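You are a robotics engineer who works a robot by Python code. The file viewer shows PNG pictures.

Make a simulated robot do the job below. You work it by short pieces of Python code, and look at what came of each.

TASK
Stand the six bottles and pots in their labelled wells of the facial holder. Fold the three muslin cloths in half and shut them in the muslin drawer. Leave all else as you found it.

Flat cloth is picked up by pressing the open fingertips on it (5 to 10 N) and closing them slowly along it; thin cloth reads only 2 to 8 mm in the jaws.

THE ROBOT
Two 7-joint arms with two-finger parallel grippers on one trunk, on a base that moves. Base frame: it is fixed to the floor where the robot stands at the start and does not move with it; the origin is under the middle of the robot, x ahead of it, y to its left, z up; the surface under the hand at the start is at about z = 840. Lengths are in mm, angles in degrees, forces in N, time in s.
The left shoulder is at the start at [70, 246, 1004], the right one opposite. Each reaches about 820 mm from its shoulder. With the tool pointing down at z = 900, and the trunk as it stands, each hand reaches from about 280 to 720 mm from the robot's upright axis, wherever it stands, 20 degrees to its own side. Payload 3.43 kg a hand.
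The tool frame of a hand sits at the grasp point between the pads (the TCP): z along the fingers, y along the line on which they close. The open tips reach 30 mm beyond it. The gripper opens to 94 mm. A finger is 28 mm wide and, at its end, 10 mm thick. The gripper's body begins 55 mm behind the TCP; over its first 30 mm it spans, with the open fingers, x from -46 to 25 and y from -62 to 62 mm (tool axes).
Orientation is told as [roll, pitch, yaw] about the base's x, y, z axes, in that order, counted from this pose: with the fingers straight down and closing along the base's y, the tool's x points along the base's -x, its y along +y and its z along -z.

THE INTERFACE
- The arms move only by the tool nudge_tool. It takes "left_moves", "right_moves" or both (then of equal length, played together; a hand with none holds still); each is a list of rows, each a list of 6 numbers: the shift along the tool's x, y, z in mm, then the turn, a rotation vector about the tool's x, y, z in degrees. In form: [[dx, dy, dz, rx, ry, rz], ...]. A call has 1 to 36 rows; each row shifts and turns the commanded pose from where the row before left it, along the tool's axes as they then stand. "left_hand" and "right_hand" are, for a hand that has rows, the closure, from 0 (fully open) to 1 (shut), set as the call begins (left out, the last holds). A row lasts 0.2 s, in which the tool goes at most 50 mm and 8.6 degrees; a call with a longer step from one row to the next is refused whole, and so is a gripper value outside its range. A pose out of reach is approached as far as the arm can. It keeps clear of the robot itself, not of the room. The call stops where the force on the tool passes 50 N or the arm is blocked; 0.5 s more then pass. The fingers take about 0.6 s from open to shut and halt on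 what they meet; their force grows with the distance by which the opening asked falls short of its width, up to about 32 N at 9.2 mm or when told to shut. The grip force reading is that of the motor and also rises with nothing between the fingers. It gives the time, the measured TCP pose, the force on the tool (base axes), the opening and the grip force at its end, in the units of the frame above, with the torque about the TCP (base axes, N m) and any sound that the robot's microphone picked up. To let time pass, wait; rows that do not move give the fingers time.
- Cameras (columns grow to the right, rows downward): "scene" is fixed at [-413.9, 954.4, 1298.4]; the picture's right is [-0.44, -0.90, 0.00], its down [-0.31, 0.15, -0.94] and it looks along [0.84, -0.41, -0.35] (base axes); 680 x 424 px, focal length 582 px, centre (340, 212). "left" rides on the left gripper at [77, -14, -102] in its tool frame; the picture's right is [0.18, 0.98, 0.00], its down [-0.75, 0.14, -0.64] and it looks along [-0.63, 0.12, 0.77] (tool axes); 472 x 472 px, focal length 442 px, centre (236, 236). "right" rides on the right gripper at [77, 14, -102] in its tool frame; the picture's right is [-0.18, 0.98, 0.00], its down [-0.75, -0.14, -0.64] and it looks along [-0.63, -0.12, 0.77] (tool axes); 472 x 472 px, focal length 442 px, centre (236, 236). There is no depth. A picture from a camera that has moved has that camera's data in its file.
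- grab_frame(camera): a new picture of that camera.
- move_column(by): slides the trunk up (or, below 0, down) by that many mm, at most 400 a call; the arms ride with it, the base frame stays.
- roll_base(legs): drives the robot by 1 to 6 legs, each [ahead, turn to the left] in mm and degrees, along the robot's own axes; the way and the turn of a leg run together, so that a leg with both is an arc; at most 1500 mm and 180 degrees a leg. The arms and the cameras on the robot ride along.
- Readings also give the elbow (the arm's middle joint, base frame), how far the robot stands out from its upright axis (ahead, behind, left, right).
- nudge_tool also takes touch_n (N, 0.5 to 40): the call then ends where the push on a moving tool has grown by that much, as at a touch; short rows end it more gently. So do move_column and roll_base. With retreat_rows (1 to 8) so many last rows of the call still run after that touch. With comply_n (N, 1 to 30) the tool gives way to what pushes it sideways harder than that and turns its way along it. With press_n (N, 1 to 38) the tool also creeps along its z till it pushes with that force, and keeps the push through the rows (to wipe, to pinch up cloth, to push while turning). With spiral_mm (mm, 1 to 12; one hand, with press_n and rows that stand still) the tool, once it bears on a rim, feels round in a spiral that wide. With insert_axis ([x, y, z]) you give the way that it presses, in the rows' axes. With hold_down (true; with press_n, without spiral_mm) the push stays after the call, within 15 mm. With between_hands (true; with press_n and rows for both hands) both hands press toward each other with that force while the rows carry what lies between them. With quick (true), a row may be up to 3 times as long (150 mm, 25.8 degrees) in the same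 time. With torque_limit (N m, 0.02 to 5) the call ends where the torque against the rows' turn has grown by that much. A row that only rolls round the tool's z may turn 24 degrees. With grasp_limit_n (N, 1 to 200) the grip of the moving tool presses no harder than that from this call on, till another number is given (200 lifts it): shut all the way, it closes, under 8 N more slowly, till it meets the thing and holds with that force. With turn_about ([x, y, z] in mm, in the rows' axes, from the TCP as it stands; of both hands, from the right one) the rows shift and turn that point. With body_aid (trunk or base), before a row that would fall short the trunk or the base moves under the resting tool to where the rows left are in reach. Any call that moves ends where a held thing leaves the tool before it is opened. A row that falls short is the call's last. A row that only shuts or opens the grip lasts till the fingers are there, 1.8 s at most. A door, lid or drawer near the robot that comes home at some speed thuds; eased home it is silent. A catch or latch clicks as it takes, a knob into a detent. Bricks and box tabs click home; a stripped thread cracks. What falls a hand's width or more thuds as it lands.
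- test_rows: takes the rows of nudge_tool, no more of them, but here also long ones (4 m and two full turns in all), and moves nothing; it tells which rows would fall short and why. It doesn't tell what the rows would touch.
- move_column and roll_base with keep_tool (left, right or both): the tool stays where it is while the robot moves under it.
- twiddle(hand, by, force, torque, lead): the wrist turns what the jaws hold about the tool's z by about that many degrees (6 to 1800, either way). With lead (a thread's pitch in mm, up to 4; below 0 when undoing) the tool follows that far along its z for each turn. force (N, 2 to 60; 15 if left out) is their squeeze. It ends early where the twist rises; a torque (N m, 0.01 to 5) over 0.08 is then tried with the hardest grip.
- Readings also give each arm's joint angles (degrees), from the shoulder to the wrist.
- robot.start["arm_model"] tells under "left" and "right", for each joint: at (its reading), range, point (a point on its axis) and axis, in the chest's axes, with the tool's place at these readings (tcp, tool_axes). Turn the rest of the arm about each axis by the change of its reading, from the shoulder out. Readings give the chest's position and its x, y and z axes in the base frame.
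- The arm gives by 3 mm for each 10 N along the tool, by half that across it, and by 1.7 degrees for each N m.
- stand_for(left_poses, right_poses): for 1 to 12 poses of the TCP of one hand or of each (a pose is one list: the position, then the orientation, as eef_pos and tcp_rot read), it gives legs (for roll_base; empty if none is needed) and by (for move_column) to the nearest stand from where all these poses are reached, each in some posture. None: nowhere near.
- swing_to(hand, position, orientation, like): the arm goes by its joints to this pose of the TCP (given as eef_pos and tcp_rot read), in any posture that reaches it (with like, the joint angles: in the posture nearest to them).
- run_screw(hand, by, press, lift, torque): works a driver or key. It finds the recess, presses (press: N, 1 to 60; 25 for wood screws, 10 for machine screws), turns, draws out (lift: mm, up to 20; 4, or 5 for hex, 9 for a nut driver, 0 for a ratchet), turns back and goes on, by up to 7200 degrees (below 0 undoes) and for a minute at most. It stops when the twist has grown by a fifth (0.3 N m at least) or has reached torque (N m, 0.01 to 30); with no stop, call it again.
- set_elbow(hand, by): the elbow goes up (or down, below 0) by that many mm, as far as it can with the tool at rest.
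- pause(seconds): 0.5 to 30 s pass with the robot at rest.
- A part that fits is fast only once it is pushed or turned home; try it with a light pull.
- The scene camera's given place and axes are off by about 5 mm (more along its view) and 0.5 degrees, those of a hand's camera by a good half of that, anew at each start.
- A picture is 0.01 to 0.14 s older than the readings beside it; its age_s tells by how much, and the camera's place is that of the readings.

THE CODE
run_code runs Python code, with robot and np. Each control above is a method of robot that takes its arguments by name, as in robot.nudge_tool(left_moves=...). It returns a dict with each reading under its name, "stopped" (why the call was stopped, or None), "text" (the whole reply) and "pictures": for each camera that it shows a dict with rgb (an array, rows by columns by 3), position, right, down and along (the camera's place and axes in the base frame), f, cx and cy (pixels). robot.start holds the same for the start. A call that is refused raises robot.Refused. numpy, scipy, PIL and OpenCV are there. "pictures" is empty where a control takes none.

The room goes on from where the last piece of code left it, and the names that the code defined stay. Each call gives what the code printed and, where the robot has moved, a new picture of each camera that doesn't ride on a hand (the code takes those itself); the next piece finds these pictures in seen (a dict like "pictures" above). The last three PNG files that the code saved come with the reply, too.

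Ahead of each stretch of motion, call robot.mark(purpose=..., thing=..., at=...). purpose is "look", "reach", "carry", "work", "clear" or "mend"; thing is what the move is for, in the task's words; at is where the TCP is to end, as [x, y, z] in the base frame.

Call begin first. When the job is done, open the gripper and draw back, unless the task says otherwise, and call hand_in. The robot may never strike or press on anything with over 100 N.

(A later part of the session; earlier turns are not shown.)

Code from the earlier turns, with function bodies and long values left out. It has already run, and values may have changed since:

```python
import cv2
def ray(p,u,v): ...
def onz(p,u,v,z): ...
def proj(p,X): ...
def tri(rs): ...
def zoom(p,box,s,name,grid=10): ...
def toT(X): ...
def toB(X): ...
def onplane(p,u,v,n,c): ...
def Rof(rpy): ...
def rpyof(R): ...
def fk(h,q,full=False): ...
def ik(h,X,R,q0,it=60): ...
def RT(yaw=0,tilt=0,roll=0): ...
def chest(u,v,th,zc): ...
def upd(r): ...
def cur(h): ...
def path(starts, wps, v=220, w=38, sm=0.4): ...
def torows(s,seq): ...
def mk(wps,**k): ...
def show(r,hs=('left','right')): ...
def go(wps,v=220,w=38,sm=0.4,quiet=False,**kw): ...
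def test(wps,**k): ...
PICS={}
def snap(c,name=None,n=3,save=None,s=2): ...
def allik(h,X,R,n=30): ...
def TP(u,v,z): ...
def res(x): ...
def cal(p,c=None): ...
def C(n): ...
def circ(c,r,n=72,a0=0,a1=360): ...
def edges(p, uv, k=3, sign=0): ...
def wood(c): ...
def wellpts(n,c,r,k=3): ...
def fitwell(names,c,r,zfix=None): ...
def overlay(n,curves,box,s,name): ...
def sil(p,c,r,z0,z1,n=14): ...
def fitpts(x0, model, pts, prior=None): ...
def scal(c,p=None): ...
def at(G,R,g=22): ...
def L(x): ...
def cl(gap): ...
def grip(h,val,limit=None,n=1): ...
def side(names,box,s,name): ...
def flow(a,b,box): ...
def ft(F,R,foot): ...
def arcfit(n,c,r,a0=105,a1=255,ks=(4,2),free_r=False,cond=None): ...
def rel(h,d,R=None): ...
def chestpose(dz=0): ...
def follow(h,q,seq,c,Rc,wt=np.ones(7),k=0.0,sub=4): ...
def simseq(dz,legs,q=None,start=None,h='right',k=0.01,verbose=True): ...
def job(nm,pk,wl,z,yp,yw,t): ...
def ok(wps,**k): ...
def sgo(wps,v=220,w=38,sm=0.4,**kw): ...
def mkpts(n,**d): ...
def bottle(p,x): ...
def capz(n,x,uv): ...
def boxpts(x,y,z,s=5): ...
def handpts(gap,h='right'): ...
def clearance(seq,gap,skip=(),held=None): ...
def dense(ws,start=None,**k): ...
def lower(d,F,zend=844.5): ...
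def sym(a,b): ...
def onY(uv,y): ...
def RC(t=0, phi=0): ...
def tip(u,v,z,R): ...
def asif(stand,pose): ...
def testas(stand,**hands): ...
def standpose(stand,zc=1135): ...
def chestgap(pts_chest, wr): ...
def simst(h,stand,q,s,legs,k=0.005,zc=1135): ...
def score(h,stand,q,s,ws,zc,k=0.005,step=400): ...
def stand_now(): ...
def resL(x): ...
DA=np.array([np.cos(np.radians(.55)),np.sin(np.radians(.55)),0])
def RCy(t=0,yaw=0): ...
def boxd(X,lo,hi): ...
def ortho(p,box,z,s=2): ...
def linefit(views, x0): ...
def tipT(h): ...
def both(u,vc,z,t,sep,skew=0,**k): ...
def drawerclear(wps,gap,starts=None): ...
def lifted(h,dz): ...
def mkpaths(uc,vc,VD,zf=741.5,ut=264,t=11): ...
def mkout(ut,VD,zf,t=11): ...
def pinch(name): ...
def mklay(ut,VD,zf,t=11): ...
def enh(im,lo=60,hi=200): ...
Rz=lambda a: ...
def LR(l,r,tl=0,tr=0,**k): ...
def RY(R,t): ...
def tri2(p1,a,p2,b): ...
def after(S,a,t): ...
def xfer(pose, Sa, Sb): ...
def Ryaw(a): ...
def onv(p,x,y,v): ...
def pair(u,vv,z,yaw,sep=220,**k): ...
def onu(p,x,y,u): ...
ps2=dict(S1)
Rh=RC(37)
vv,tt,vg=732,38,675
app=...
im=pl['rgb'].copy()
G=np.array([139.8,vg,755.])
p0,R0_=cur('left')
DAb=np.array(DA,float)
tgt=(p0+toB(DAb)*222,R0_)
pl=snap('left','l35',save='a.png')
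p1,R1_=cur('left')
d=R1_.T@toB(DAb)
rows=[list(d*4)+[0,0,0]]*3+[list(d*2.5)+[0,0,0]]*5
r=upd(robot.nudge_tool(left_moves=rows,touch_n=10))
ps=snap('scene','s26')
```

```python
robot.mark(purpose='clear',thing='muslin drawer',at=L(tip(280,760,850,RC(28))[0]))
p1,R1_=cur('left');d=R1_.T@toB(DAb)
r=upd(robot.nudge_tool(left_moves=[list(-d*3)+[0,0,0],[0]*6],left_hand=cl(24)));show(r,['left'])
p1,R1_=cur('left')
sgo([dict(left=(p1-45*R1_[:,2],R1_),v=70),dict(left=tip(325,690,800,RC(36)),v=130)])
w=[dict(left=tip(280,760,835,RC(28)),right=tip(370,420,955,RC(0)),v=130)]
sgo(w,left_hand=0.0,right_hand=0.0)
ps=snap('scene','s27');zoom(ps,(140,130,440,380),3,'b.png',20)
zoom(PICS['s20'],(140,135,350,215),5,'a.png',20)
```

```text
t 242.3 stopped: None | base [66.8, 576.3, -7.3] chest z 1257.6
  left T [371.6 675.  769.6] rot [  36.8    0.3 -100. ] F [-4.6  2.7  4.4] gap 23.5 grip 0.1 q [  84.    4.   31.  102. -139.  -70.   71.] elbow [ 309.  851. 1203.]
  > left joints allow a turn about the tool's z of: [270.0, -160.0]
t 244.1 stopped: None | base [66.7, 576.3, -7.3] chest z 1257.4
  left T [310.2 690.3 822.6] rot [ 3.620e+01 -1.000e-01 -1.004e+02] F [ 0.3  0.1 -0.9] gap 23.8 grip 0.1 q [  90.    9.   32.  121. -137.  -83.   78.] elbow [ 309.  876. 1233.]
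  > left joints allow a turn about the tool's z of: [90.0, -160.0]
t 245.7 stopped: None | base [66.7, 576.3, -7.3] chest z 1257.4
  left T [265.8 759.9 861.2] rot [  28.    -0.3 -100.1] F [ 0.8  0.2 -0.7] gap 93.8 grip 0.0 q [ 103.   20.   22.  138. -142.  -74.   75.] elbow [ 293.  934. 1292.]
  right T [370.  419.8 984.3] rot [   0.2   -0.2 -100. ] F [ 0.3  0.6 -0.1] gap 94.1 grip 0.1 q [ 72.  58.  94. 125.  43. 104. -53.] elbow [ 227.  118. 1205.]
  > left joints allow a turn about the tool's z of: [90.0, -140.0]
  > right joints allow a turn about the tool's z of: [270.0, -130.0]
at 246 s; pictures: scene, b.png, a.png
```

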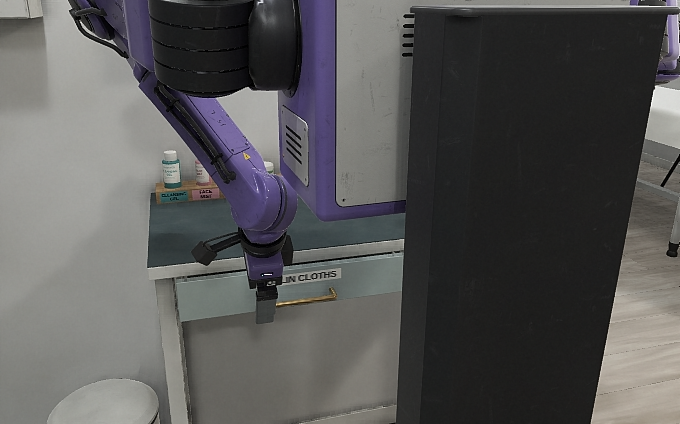

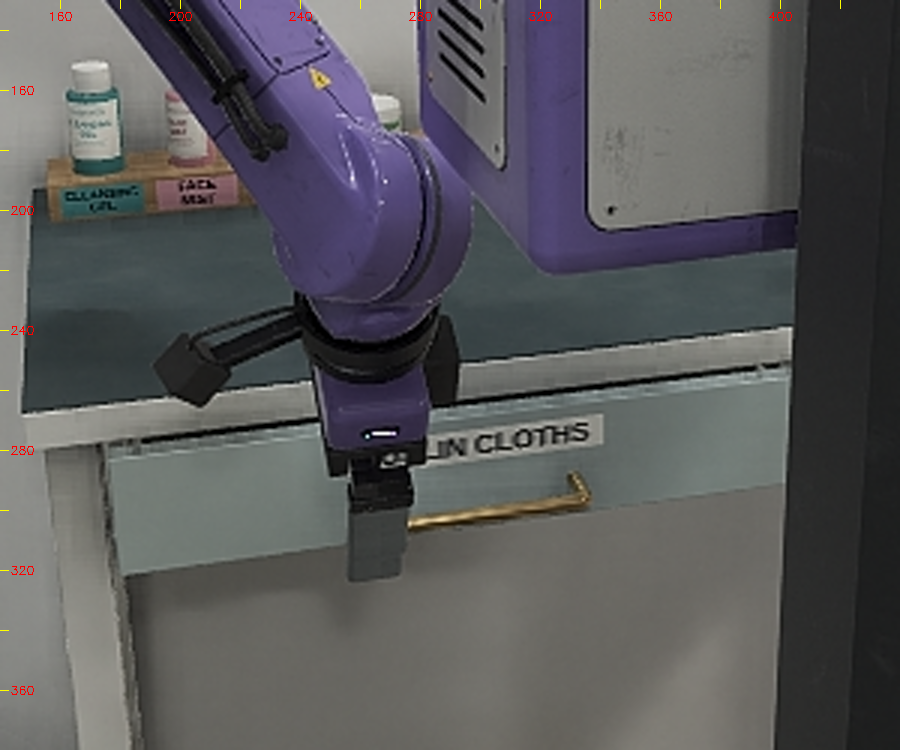

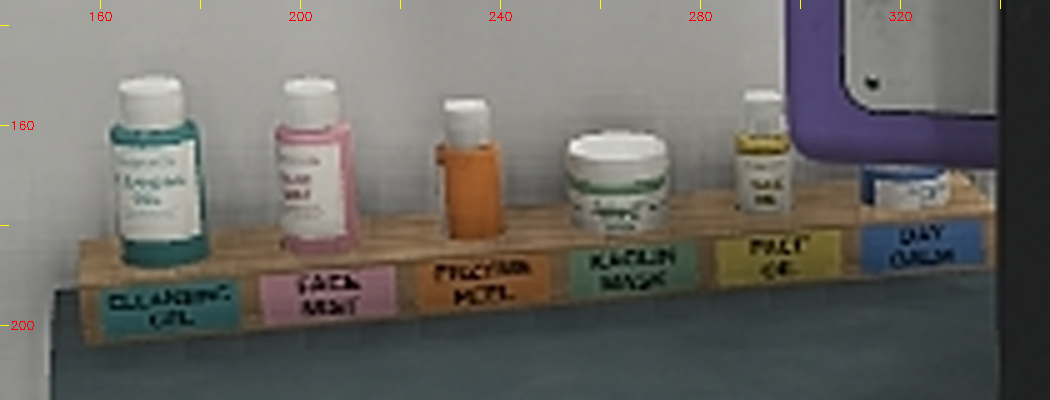

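```python
a=cv2.cvtColor(np.ascontiguousarray(robot.start['pictures']['scene']['rgb']),cv2.COLOR_RGB2GRAY).astype(np.float32)
b=cv2.cvtColor(np.ascontiguousarray(ps['rgb']),cv2.COLOR_RGB2GRAY).astype(np.float32)
for (x0,y0,x1,y1) in [(292,262,356,310),(165,268,225,332)]:
    W=np.eye(2,3,dtype=np.float32)
    cc,W=cv2.findTransformECC(a[y0:y1,x0:x1].copy(),b[y0:y1,x0:x1].copy(),W,cv2.MOTION_TRANSLATION)
    print(round(cc,3),W[:,2].round(2))
print('px per mm of drawer travel',(proj(ps2,TP(374.2,604,755))-proj(ps2,TP(375.2,604,755))).round(2))
```

```text
0.687 [ 0.03 -0.12]
0.943 [-0.04  0.21]
px per mm of drawer travel [0.14 0.25]
at 246 s; pictures: none, as the robot has not moved
```

Request:
hand_in()

```text
Handed in.
```

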